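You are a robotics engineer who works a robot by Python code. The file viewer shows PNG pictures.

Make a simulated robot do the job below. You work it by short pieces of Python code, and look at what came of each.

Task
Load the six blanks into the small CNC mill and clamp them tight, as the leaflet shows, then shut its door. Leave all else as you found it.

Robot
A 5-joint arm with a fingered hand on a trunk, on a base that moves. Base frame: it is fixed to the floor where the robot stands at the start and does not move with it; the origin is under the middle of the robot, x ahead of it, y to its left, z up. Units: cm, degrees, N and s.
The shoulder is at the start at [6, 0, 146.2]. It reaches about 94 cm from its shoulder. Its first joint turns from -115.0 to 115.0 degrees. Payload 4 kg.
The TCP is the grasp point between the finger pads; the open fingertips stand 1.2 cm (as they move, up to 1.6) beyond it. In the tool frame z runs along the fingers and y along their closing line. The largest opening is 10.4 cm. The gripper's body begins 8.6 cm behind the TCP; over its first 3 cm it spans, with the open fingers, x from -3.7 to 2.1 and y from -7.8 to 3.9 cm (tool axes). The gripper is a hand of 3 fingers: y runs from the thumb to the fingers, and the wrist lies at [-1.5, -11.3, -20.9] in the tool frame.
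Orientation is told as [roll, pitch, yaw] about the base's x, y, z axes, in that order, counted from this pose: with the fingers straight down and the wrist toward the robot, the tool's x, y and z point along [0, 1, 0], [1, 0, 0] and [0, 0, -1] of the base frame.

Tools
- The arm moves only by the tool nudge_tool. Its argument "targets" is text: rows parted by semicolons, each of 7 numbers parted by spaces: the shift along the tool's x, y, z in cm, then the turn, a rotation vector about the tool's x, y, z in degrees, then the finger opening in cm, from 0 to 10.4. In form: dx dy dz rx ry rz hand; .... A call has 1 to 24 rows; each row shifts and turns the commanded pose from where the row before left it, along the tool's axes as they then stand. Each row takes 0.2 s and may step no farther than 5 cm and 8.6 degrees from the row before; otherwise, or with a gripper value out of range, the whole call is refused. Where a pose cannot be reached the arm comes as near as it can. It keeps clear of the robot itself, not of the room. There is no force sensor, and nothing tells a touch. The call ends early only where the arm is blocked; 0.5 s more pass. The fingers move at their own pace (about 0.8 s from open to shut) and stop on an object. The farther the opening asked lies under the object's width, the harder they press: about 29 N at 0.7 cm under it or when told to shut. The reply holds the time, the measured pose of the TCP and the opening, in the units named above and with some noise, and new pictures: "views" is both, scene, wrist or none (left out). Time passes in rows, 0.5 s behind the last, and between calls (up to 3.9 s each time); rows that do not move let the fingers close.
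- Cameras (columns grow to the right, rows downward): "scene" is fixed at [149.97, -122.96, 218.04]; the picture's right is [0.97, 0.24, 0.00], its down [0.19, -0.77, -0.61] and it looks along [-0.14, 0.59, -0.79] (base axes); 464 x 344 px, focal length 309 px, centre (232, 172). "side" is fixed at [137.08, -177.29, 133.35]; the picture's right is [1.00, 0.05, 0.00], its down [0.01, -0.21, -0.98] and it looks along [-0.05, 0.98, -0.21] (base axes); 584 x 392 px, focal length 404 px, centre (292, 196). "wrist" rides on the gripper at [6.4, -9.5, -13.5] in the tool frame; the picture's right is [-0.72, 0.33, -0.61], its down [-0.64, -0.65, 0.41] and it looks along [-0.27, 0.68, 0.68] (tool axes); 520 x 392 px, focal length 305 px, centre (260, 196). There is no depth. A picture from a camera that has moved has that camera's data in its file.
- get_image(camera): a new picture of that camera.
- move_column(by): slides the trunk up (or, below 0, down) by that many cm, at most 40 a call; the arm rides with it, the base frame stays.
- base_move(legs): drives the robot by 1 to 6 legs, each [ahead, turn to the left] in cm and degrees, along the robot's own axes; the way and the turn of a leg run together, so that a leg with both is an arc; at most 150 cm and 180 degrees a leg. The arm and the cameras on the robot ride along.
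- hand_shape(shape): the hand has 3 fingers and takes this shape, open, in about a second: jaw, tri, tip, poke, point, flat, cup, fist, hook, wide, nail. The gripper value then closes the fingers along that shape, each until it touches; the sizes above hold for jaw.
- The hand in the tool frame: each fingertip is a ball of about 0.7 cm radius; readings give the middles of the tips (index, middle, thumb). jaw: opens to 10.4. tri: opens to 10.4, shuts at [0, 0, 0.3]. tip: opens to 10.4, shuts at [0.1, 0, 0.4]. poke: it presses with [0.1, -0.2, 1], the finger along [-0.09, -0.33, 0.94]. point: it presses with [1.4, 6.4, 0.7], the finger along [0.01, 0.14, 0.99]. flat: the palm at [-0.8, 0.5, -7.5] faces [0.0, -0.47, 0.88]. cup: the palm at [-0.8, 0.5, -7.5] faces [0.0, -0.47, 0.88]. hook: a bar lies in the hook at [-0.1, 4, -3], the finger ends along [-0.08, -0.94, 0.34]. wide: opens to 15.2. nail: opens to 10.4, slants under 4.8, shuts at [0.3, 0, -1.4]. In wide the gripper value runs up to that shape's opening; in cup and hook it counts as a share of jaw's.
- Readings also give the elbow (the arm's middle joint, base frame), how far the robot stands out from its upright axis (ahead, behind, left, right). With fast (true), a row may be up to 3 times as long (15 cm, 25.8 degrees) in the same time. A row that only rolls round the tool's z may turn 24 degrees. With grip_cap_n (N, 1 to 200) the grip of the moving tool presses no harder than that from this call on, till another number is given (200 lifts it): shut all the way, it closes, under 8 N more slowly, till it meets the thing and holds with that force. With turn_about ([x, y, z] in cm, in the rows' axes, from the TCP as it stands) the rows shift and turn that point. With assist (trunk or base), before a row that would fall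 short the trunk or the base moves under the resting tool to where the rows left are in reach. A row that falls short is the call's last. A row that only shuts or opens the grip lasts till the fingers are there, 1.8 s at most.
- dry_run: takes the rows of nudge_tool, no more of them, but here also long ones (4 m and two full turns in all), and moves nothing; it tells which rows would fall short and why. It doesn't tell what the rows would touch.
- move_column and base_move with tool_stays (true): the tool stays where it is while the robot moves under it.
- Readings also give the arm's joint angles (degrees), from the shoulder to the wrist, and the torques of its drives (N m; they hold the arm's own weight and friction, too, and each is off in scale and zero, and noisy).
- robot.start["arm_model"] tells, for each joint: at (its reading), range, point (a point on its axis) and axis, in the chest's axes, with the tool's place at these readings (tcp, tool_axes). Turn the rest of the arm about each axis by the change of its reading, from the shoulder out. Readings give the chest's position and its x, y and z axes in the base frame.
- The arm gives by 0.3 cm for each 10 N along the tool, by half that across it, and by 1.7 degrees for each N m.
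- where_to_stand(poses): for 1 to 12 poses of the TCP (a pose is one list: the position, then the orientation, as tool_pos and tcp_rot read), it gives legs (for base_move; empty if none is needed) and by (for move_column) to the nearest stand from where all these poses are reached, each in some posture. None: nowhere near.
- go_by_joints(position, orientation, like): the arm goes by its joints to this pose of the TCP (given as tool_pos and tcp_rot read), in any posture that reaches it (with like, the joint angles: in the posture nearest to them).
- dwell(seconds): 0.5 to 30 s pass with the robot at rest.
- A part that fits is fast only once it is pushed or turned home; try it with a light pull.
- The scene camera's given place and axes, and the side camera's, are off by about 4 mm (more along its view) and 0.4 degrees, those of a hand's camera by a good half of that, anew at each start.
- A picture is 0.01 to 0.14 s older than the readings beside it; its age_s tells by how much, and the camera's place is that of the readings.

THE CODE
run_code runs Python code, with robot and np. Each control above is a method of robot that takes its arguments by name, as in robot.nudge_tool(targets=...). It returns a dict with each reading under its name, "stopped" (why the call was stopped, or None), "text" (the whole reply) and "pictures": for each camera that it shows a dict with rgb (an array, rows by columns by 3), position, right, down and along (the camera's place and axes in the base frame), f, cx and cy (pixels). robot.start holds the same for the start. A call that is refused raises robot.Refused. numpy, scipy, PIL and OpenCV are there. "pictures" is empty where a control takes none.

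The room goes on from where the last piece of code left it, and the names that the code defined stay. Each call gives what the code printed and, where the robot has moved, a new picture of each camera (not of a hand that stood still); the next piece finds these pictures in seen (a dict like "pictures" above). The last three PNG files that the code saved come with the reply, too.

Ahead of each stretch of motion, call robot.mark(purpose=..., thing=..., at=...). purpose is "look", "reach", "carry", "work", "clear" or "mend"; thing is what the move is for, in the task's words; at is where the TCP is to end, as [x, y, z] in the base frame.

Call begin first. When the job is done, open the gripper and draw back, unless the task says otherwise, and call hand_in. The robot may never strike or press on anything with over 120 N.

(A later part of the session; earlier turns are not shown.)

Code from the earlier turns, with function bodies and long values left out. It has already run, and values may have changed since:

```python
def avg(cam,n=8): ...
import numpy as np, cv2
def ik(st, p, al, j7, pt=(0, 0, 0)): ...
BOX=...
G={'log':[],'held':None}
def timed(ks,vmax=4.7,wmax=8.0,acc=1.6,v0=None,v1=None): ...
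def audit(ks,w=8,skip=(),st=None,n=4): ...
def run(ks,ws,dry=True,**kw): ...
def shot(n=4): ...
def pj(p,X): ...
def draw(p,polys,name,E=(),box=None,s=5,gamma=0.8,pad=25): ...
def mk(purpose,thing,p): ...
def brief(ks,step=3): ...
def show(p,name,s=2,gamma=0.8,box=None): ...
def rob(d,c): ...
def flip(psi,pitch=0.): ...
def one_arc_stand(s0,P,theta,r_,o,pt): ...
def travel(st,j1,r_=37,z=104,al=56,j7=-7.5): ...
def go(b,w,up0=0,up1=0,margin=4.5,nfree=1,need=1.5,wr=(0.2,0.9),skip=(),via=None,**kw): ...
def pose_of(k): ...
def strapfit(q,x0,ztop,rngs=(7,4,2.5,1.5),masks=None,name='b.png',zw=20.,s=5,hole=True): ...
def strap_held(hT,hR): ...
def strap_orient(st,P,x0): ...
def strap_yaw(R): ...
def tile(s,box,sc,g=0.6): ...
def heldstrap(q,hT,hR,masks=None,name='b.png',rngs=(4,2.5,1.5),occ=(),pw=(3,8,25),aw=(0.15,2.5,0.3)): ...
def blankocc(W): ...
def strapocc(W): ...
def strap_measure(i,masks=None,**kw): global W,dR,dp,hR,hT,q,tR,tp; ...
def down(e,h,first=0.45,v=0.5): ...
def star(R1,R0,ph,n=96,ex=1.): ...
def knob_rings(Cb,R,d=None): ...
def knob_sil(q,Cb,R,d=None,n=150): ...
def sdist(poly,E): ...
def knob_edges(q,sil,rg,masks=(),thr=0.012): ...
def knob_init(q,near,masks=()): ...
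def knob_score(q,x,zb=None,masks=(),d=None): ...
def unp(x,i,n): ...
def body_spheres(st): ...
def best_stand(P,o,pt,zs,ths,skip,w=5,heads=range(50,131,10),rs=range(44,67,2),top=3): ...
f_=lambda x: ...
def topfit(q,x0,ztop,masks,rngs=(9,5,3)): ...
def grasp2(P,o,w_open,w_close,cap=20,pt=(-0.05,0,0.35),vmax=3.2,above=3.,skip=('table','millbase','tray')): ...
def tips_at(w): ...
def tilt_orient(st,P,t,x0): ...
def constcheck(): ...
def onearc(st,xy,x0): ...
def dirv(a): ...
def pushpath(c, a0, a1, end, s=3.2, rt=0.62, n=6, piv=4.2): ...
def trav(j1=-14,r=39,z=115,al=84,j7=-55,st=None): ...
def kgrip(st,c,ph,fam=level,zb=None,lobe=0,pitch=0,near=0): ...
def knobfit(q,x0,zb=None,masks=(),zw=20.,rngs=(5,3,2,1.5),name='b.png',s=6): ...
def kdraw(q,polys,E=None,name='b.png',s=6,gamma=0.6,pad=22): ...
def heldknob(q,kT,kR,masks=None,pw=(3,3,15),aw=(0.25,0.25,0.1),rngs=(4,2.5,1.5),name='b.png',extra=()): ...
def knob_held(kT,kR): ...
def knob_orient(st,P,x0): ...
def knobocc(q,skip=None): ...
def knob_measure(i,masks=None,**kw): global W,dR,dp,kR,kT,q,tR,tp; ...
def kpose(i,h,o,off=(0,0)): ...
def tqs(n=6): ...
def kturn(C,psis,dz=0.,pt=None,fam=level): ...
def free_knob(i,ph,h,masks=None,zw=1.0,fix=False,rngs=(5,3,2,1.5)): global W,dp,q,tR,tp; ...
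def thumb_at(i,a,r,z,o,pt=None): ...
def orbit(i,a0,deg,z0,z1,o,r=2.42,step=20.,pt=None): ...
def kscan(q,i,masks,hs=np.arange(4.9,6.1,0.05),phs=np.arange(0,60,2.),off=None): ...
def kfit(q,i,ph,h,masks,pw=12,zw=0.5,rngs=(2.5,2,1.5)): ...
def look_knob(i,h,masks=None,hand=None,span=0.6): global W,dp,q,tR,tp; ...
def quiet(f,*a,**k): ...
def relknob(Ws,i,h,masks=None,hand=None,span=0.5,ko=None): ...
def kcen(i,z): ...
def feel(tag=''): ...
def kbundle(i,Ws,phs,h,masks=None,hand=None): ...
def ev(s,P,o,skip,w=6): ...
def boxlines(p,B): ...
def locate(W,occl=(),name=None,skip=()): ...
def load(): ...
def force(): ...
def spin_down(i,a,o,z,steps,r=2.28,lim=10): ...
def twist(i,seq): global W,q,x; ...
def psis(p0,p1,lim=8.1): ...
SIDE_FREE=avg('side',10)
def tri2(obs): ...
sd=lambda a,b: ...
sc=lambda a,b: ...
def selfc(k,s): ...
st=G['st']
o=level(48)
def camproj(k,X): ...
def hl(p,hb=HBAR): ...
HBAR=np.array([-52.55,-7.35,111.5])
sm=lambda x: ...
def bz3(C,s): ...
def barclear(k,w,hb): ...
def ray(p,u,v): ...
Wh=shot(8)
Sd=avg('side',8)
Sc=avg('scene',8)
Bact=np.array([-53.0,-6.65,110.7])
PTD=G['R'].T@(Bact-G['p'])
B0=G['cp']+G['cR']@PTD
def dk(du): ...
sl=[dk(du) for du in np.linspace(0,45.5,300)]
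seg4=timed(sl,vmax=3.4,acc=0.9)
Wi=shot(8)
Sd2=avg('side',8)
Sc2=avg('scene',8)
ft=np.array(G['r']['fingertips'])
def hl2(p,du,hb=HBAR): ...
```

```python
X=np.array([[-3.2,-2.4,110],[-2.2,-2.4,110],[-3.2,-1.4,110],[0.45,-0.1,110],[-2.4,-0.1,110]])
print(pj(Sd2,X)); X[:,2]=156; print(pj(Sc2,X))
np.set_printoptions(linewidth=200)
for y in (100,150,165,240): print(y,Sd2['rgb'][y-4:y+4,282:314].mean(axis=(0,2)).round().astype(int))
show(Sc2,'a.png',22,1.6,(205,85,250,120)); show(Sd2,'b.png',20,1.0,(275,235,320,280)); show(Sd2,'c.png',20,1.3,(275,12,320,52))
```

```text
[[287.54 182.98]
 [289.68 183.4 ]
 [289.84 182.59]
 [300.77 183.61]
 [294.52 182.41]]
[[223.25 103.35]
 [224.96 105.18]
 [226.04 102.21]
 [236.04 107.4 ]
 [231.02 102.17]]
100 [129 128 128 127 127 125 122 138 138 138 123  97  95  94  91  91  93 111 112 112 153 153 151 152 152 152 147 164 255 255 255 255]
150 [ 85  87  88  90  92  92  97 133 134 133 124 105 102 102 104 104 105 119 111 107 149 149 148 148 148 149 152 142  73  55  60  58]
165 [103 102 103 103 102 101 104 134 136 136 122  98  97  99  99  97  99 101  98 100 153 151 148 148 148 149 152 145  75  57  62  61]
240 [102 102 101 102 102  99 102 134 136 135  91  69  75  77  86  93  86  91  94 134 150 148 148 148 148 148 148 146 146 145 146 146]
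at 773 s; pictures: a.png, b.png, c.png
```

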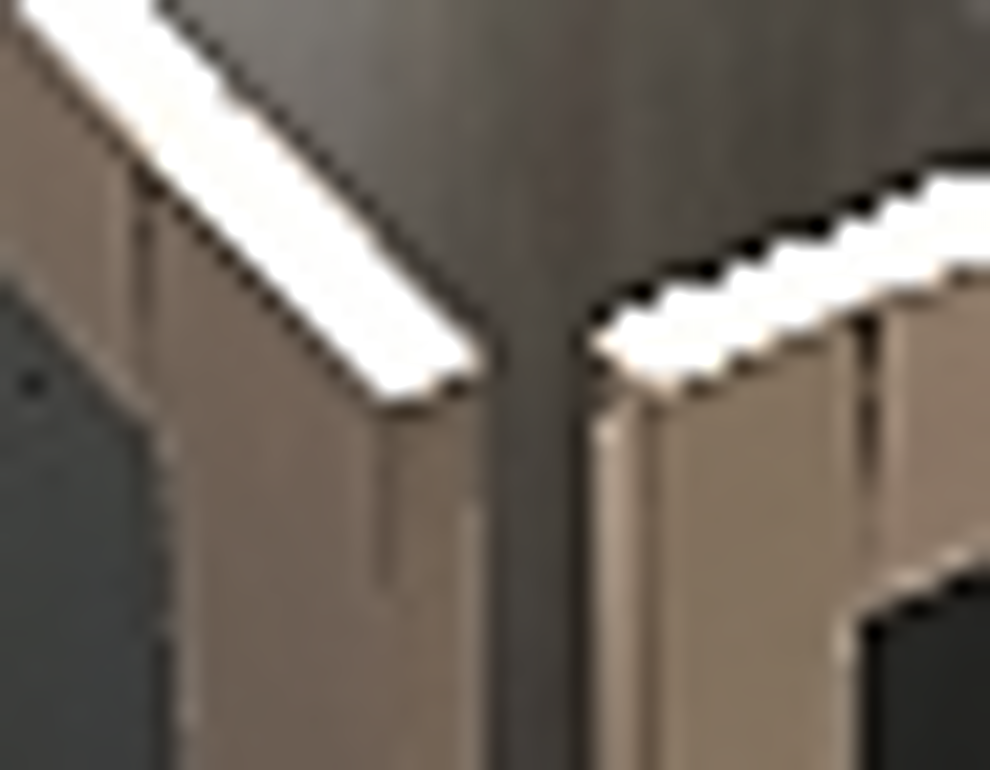

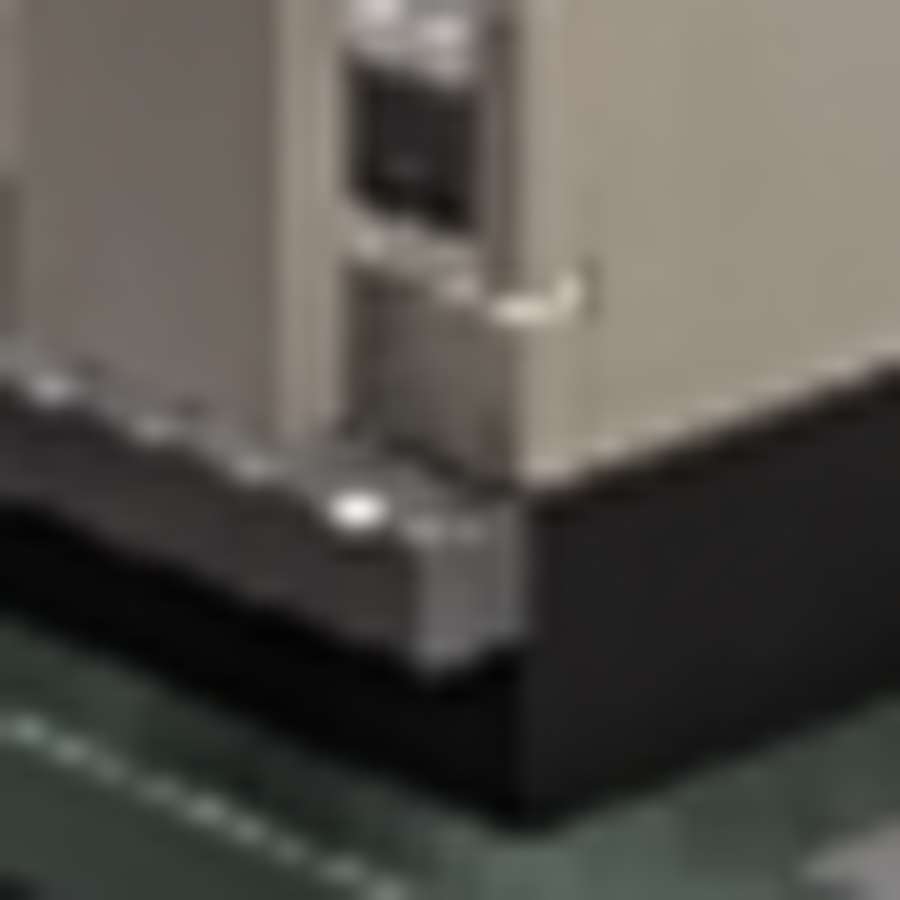

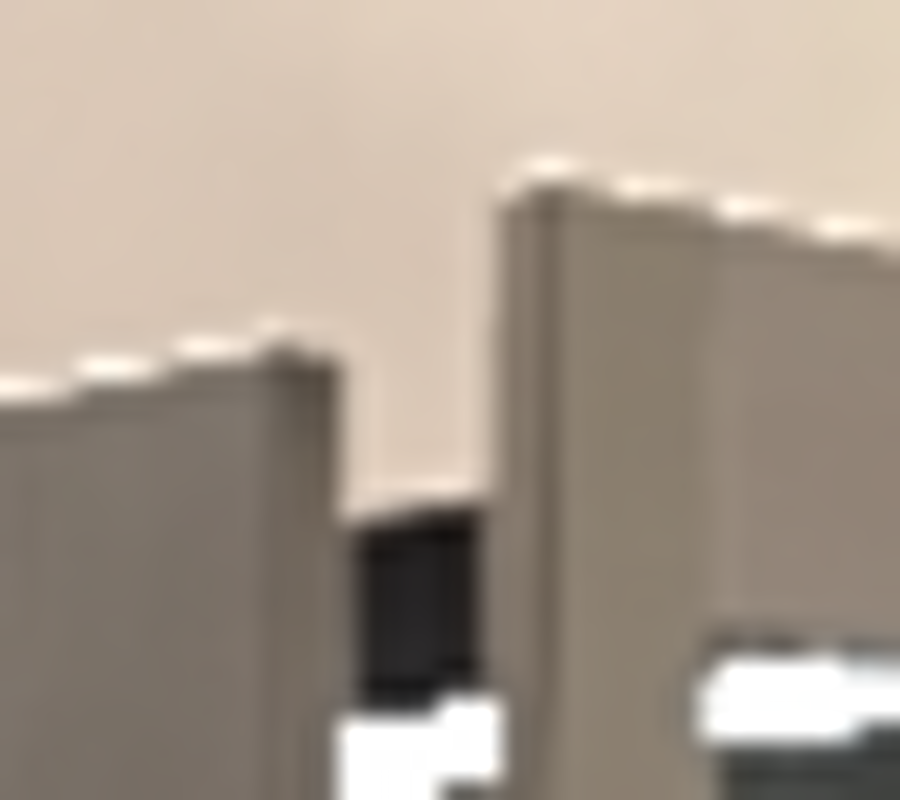

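```python
def dk2(du): return ik(st,B0+[du,0.25-0.25*min(max(du-45.5,0)/2.5,1),0],*o,PTD)
def doorF():
    d=np.array(G['r']['joint torques'])[[0,1,3,5,6]]-np.array([0.2,-13.9,-5.1,-0.9,0])
    Fr,Fz=np.linalg.lstsq(-np.array([[.15,.55],[.45,.39],[.13,.19]]),d[1:4],rcond=None)[0]; Ft=d[0]/0.55
    a=np.radians(G['st'][2]-G['q'][0]); F=Fr*np.array([np.cos(a),np.sin(a)])+Ft*np.array([np.sin(a),-np.cos(a)])
    S_=avg('side',4); prof=S_['rgb'][236:244,282:306].mean(axis=(0,2)).round().astype(int)
    print('F u,v',F.round(1),'Fz %.1f'%Fz,'err',(G['p']-G['cp']).round(2),prof)
doorF()
run([dk2(d) for d in (46.1,46.9,47.7,48.3,48.7)],0.0); feel(); doorF()
```

```text
F u,v [ 7.1 14. ] Fz -3.6 err [-0.48 -0.55 -0.19] [102 101 101 102 101  99 102 134 136 136  91  69  75  78  86  93  86  91  94 135 150 148 148 148]
t 774.5 stopped None tcp [ -4.53  -7.47 110.79] meas-cmd [-0.31 -0.43 -0.16] rot err [-0.18 -0.09  0.3 ] w 1.48 q [-33.6  24.3 135.6 -43.6 -68.6] al 26.3 th -18.4 tq [  2.24 -14.51  -9.12  -2.16  -0.2 ] st [-28.95 -60.42  38.01 126.02]
     tq [  2.24 -14.51  -9.12  -2.16  -0.2 ] tips [[0.59, 1.3, 0.31], [-1.08, 1.78, 0.36], [0.42, -0.62, 0.15]]
F u,v [6.8 8.8] Fz -1.7 err [-0.31 -0.43 -0.16] [105 103 103 102 100 100  99 100 101 101 101 101 100 112 138 137 135  71  69 131 147 147 147 147]
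at 774 s; pictures: scene, wrist, side
```

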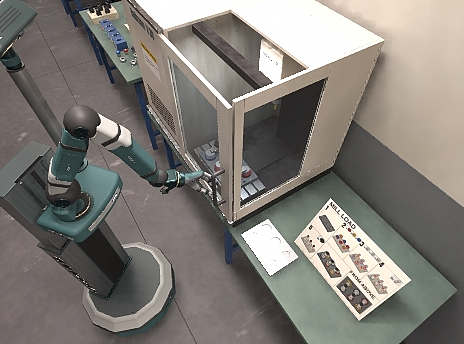

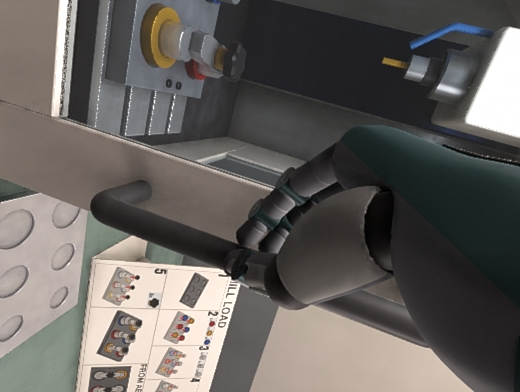

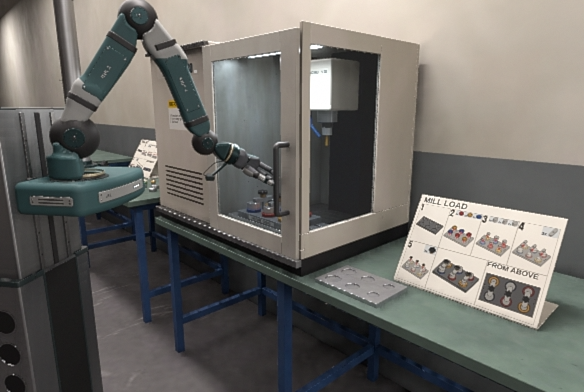

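```python
run([dk2(d) for d in (49.1,49.45,49.7)],0.0); feel(); doorF()
```

```text
t 775.5 stopped None tcp [ -3.87  -7.67 110.7 ] meas-cmd [-0.64 -0.63 -0.25] rot err [-0.19  0.36  0.3 ] w 1.47 q [-32.7  24.5 134.9 -43.1 -68.2] al 26.3 th -19.3 tq [  4.13 -15.52  -8.89  -2.19  -0.28] st [-28.95 -60.43  38.01 126.03]
     tq [  4.13 -15.52  -8.89  -2.19  -0.28] tips [[0.6, 1.46, 0.31], [-1.07, 1.9, 0.35], [0.42, -0.62, 0.15]]
F u,v [9.3 4.9] Fz 0.9 err [-0.64 -0.63 -0.25] [127 107 104 104 103 102 101 101 101 101 101 101 101  99 104 144 141 137  91 120 150 147 146 146]
at 775 s; pictures: scene, wrist, side
```

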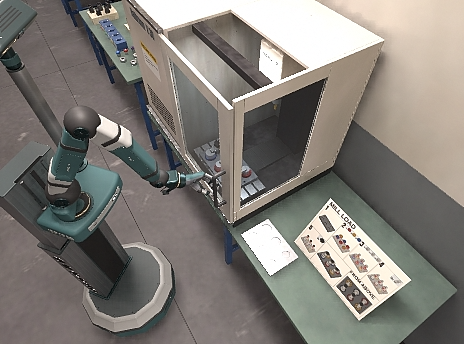

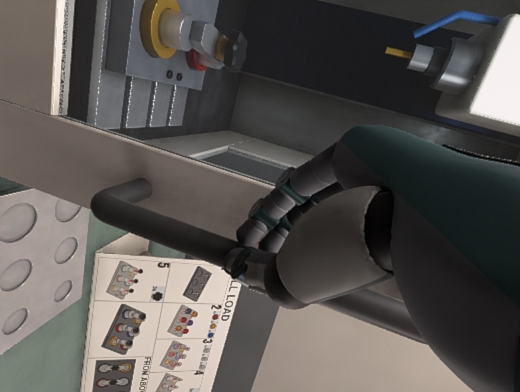

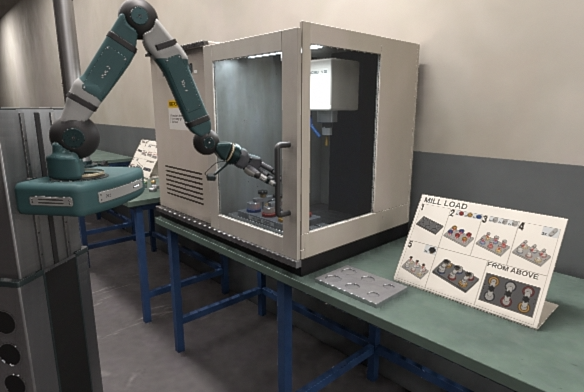

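```python
Wa=shot(6)
run([dk2(d) for d in (50.0,50.3)],0.0); feel(); doorF()
```

```text
t 776.3 stopped None tcp [ -3.54  -7.39 110.78] meas-cmd [-0.91 -0.35 -0.17] rot err [-0.27  0.09  0.69] w 1.39 q [-32.3  24.5 134.7 -42.9 -68.4] al 26.3 th -19.7 tq [  6.97 -14.55  -9.47  -2.39  -0.42] st [-28.95 -60.43  38.01 126.03]
     tq [  6.97 -14.55  -9.47  -2.39  -0.42] tips [[0.76, 1.75, 0.3], [-1.07, 1.9, 0.35], [0.44, -0.79, 0.33]]
F u,v [15.5  6.7] Fz -1.8 err [-0.91 -0.35 -0.17] [127 107 104 104 103 102 101 101 101 100 100 101 101  98 103 144 141 137  92 121 150 147 147 146]
at 776 s; pictures: scene, wrist, side
```

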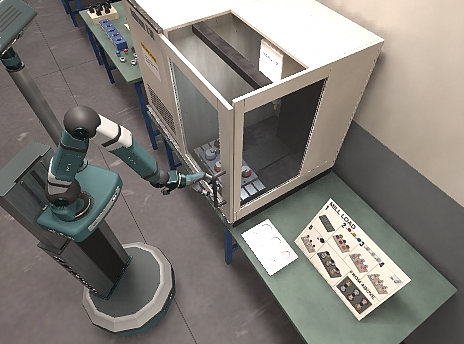

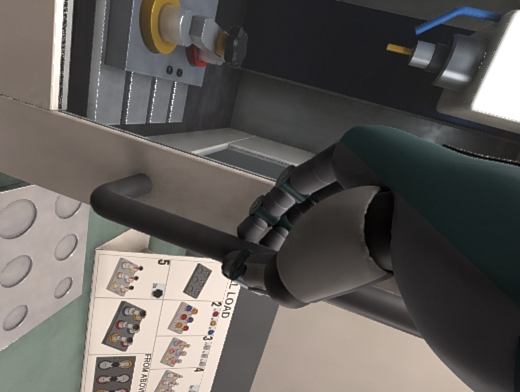

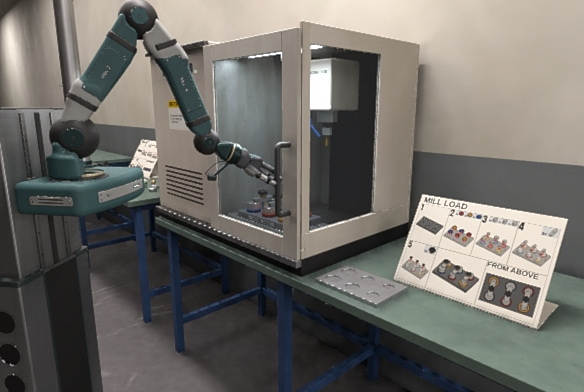

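```python
BOX['door']=(-49,0.5,-2.3,0,86,157); BOX['handle']=(-4.4,-2.8,-7.5,-2,100,123.5)
kr=dk2(49.3); zr=kr['R'][:,2]; Bn=np.array([-3.6,-6.65,111])
pe=np.array([-9.,-23.,119.]); ale,j7e=62,-60
Cb=np.array([kr['p'],kr['p']-6.5*zr,pe+[-0.5,5,-0.5],pe])
ret=[ik(st,bz3(Cb,s),o[0]+(ale-o[0])*sm((s-0.08)/0.92),o[1]+(j7e-o[1])*sm((s-0.08)/0.92)) for s in np.linspace(0,1,200)]
print(np.array([barclear(k,4.4,Bn) for k in ret[:100:10]]).round(2).tolist())
seg5=timed(ret,vmax=3.6,acc=1.1); brief(seg5,1); print([round(k['D'],1) for k in seg5]); audit(seg5,4.4,n=4); audit(seg5[-1:],9,n=4)
```

```text
[[1.0, 0.83], [0.95, 1.26], [0.99, 1.78], [1.2, 2.37], [1.55, 3.01], [2.01, 3.71], [2.55, 4.46], [3.16, 5.22], [3.81, 5.99], [4.51, 6.78]]
[[-4, -7, 111, 26, -33], [-6, -9, 113, 27, -34], [-7, -11, 114, 31, -35], [-8, -13, 115, 38, -35], [-9, -15, 117, 45, -35], [-9, -17, 117, 52, -34], [-9, -19, 118, 57, -33], [-9, -21, 119, 61, -32], [-9, -22, 119, 62, -32], [-9, -23, 119, 62, -31]]
[np.float64(33.1), np.float64(31.7), np.float64(30.5), np.float64(30.4), np.float64(31.2), np.float64(32.2), np.float64(32.9), np.float64(33.1), np.float64(32.8), np.float64(32.4)]
rows 10 ok True lim 6.4 Dmax 33.1 self 11.4 [('handle', (-0.2, 0, 45)), ('door', (1.5, 0, 45)), ('rwall', (4.4, 0, 45)), ('plate', (19.5, 0, 35))]
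rows 1 ok True lim 8.9 Dmax 32.4 self 15.5 [('handle', (11.3, 0, 46)), ('door', (13.8, 0, 50)), ('rwall', (18.7, 0, 50)), ('millbase', (31.8, 0, 35))]
at 776 s; pictures: none, as the robot has not moved
```

```python
mk('clear','door',pe)
ks_=[dk2(49.7),kr]+seg5
ws_=[4.4,4.4,4.4,4.4,5.0,6.0,7.2,8.4,9.4,10,10.4,10.4][:len(ks_)]
run(ks_,ws_); feel('clear')
Sd3=avg('side',8); Sc3=avg('scene',8)
print(Sd3['rgb'][236:244,282:306].mean(axis=(0,2)).round().astype(int))
show(Sd3,'a.png',4,0.85,(140,10,430,300)); show(Sc3,'b.png',5,0.95,(130,0,330,280))
```

```text
t 779.1 stopped None tcp [ -9.19 -23.1  118.85] meas-cmd [-0.19 -0.1  -0.15] rot err [-0.05  0.14  0.12] w 10.08 q [-31.9  -9.  137.4  23.6 -59.6] al 62.0 th -20.1 tq [ 0.8  -7.58 -7.25 -0.43 -0.03] st [-28.95 -60.43  38.01 126.03]
    clear tq [ 0.8  -7.58 -7.25 -0.43 -0.03] tips [[0.6, 5.56, 0.37], [-1.08, 5.79, 0.34], [-0.02, -5.96, 0.13]]
[126 103  99  99  99  98  98  98  98  98  98  98  98  95 101 140 137 134  86 119 147 145 144 144]
at 779 s; pictures: scene, wrist, side, a.png, b.png
```

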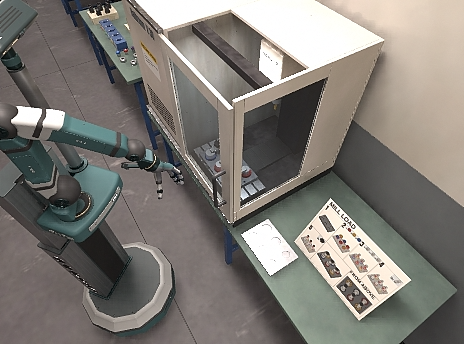

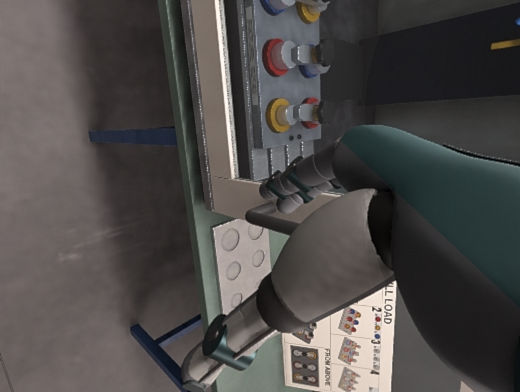

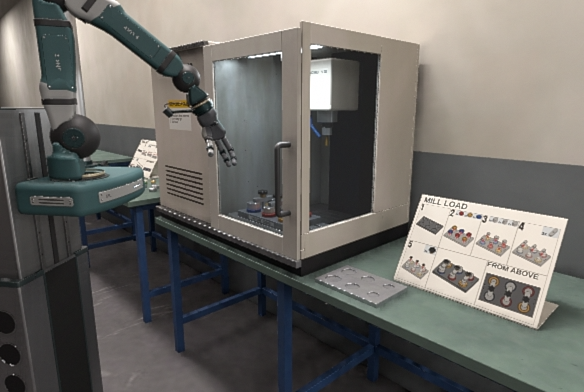

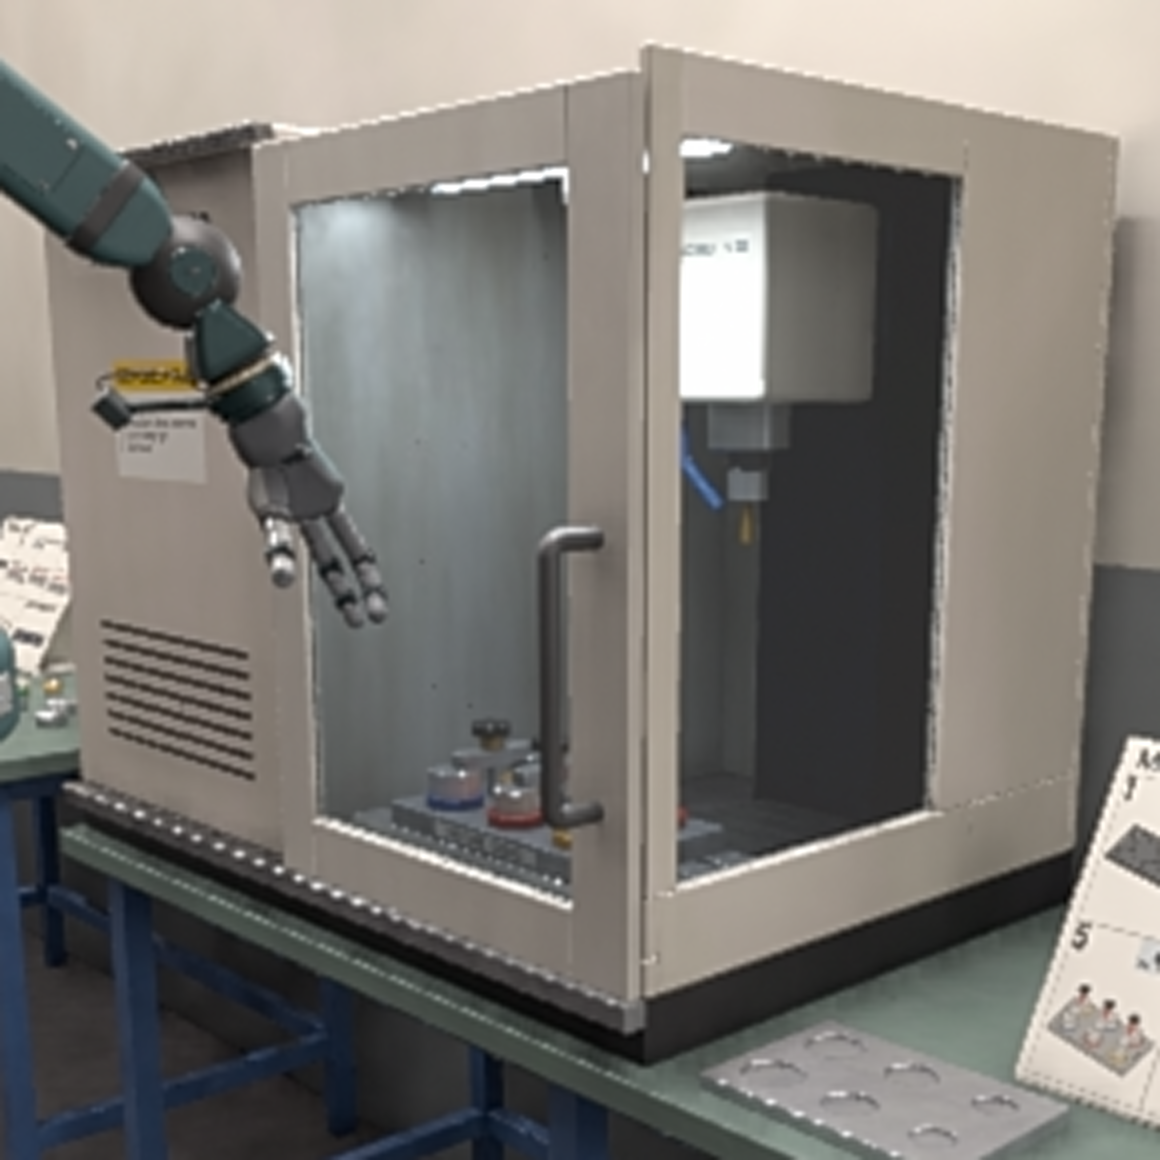

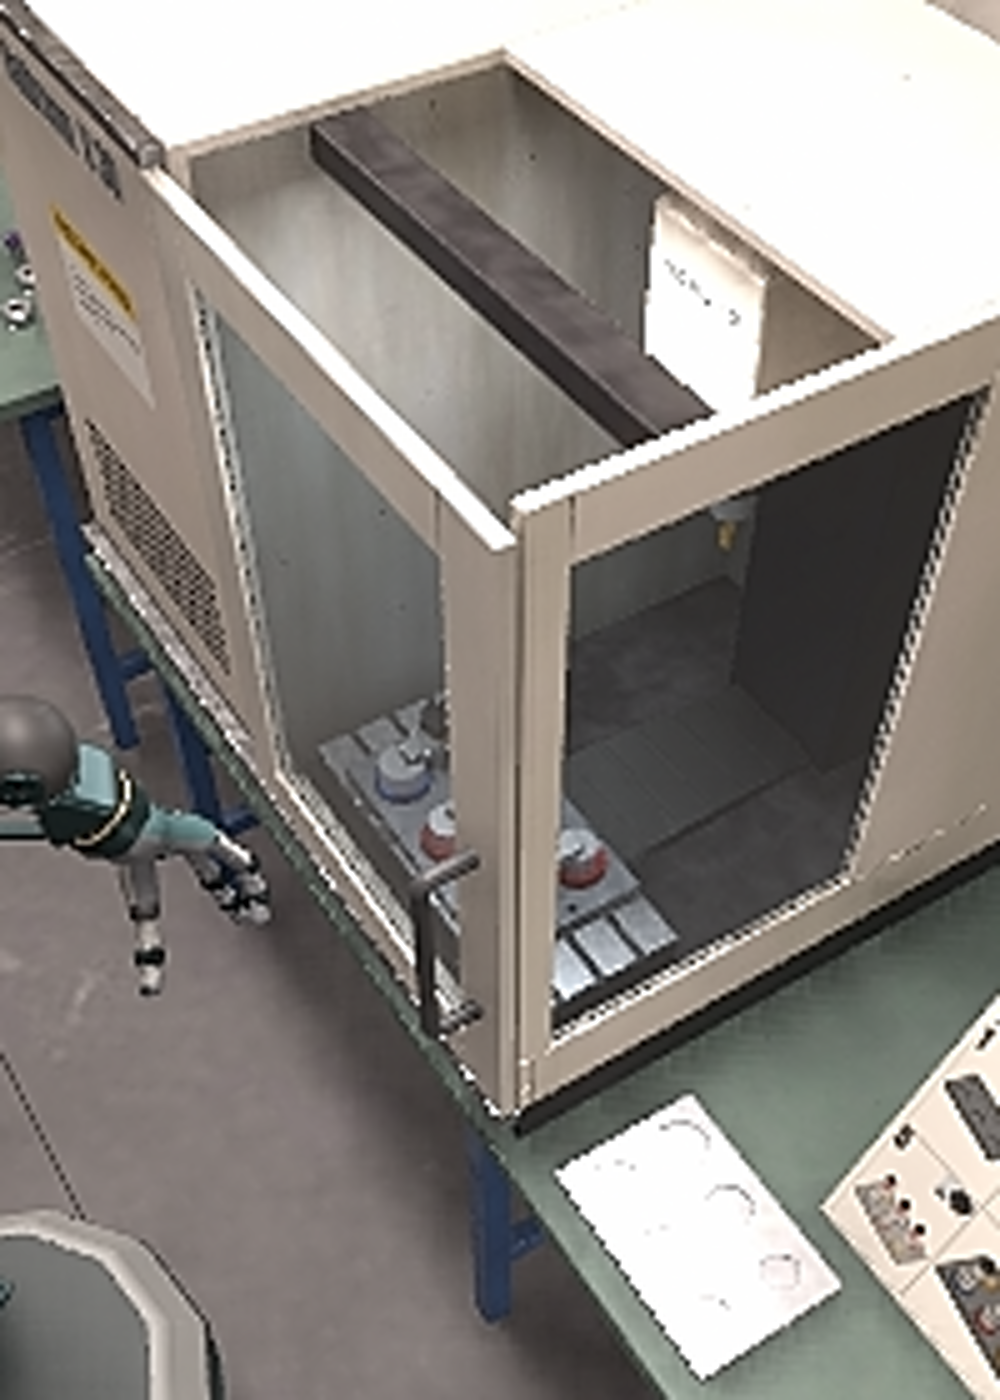

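```python
Wf=shot(8); show(np.rot90(Wf['rgb'][0:190,200:390],1),'a.png',5,0.7)
p0_=robot.start['pictures']; print(list(p0_.keys()))
show(np.hstack([p0_['scene']['rgb'],Sc3['rgb']]),'b.png',1.8,0.9)
s0=p0_['side']['rgb'] if 'side' in p0_ else SIDE_FREE['rgb']
show(np.vstack([np.asarray(s0)[120:360],Sd3['rgb'][120:360]]),'c.png',2.2,0.9)
```

```text
['scene', 'wrist', 'side']
at 779 s; pictures: a.png, b.png, c.png
```

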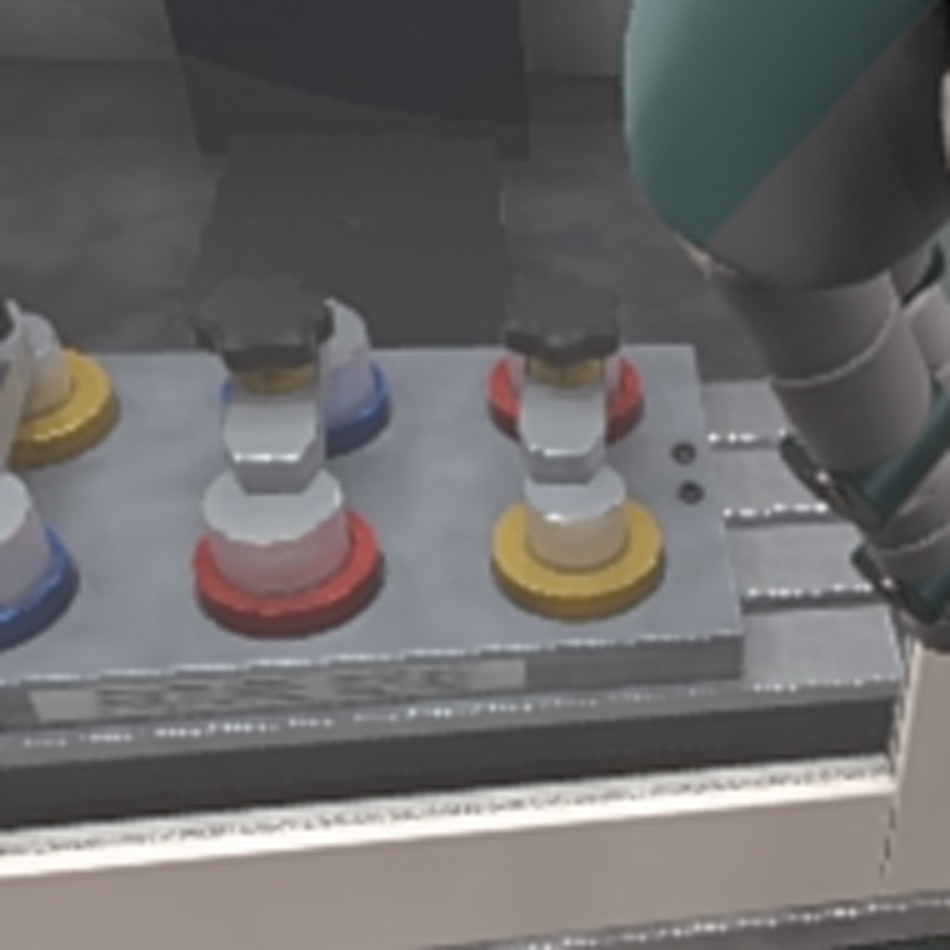

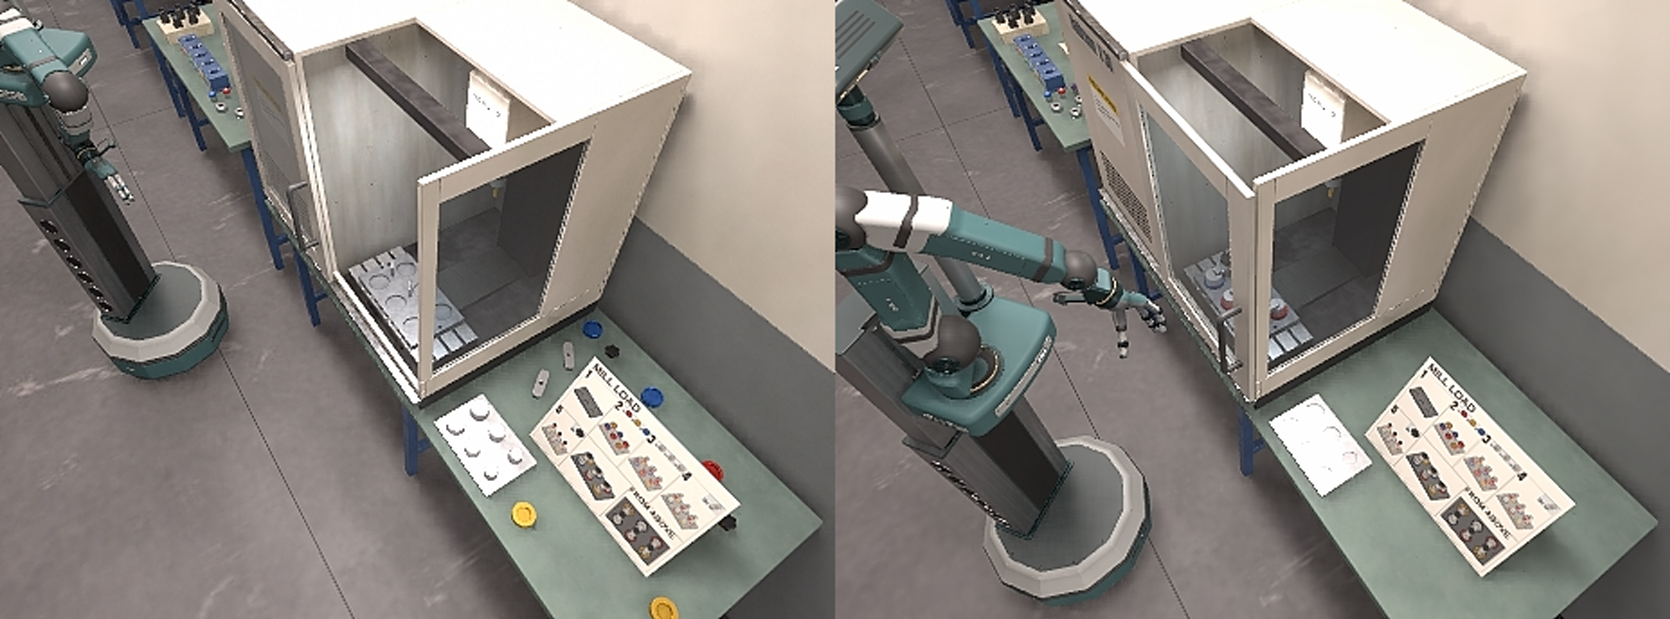

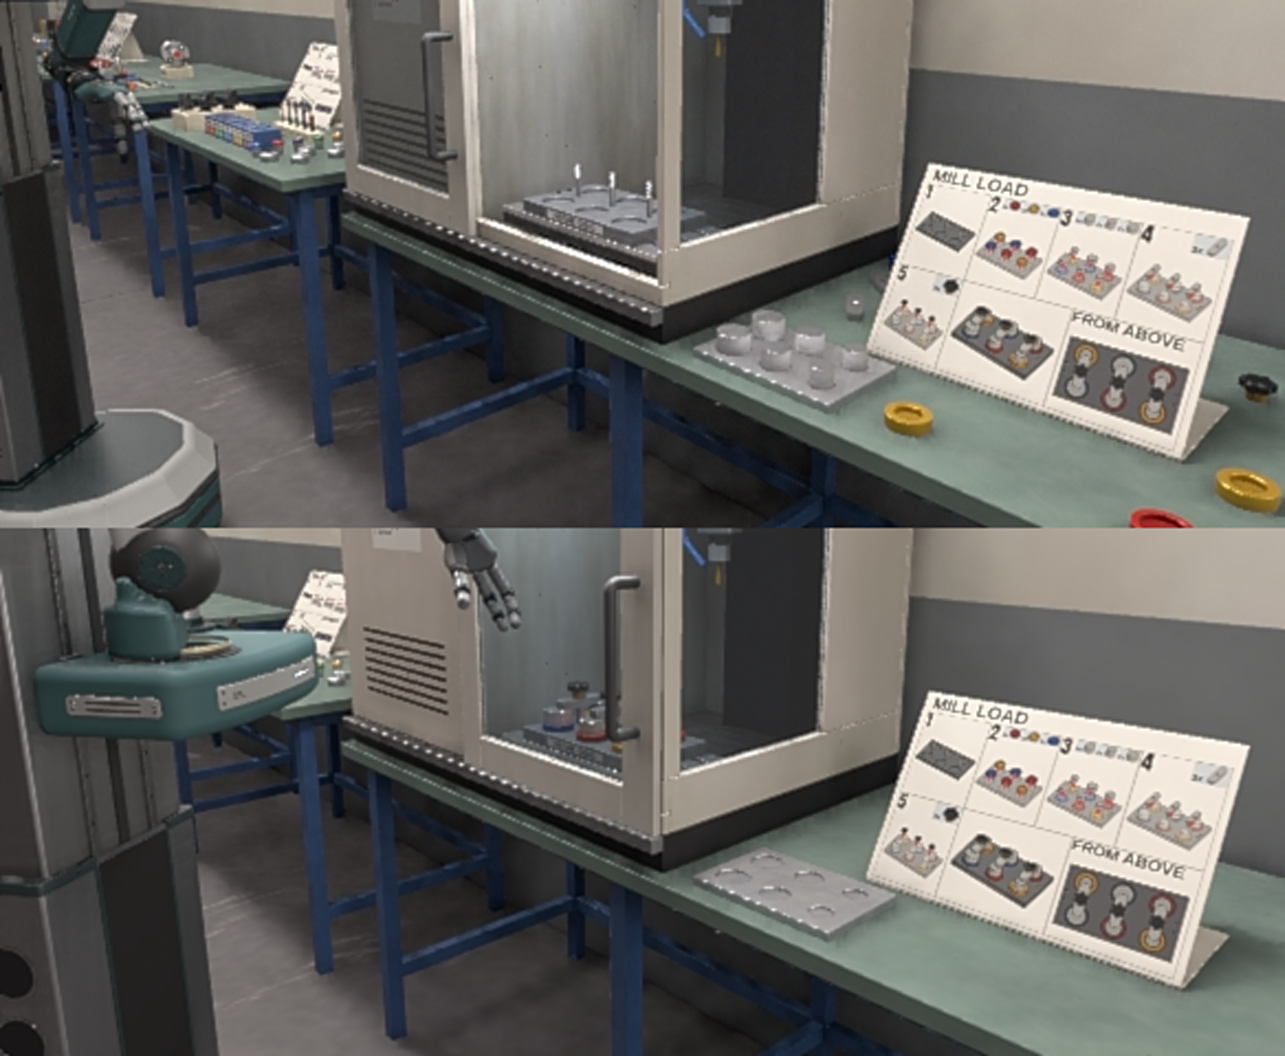

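Request:
hand_in()

```text
Handed in.
```

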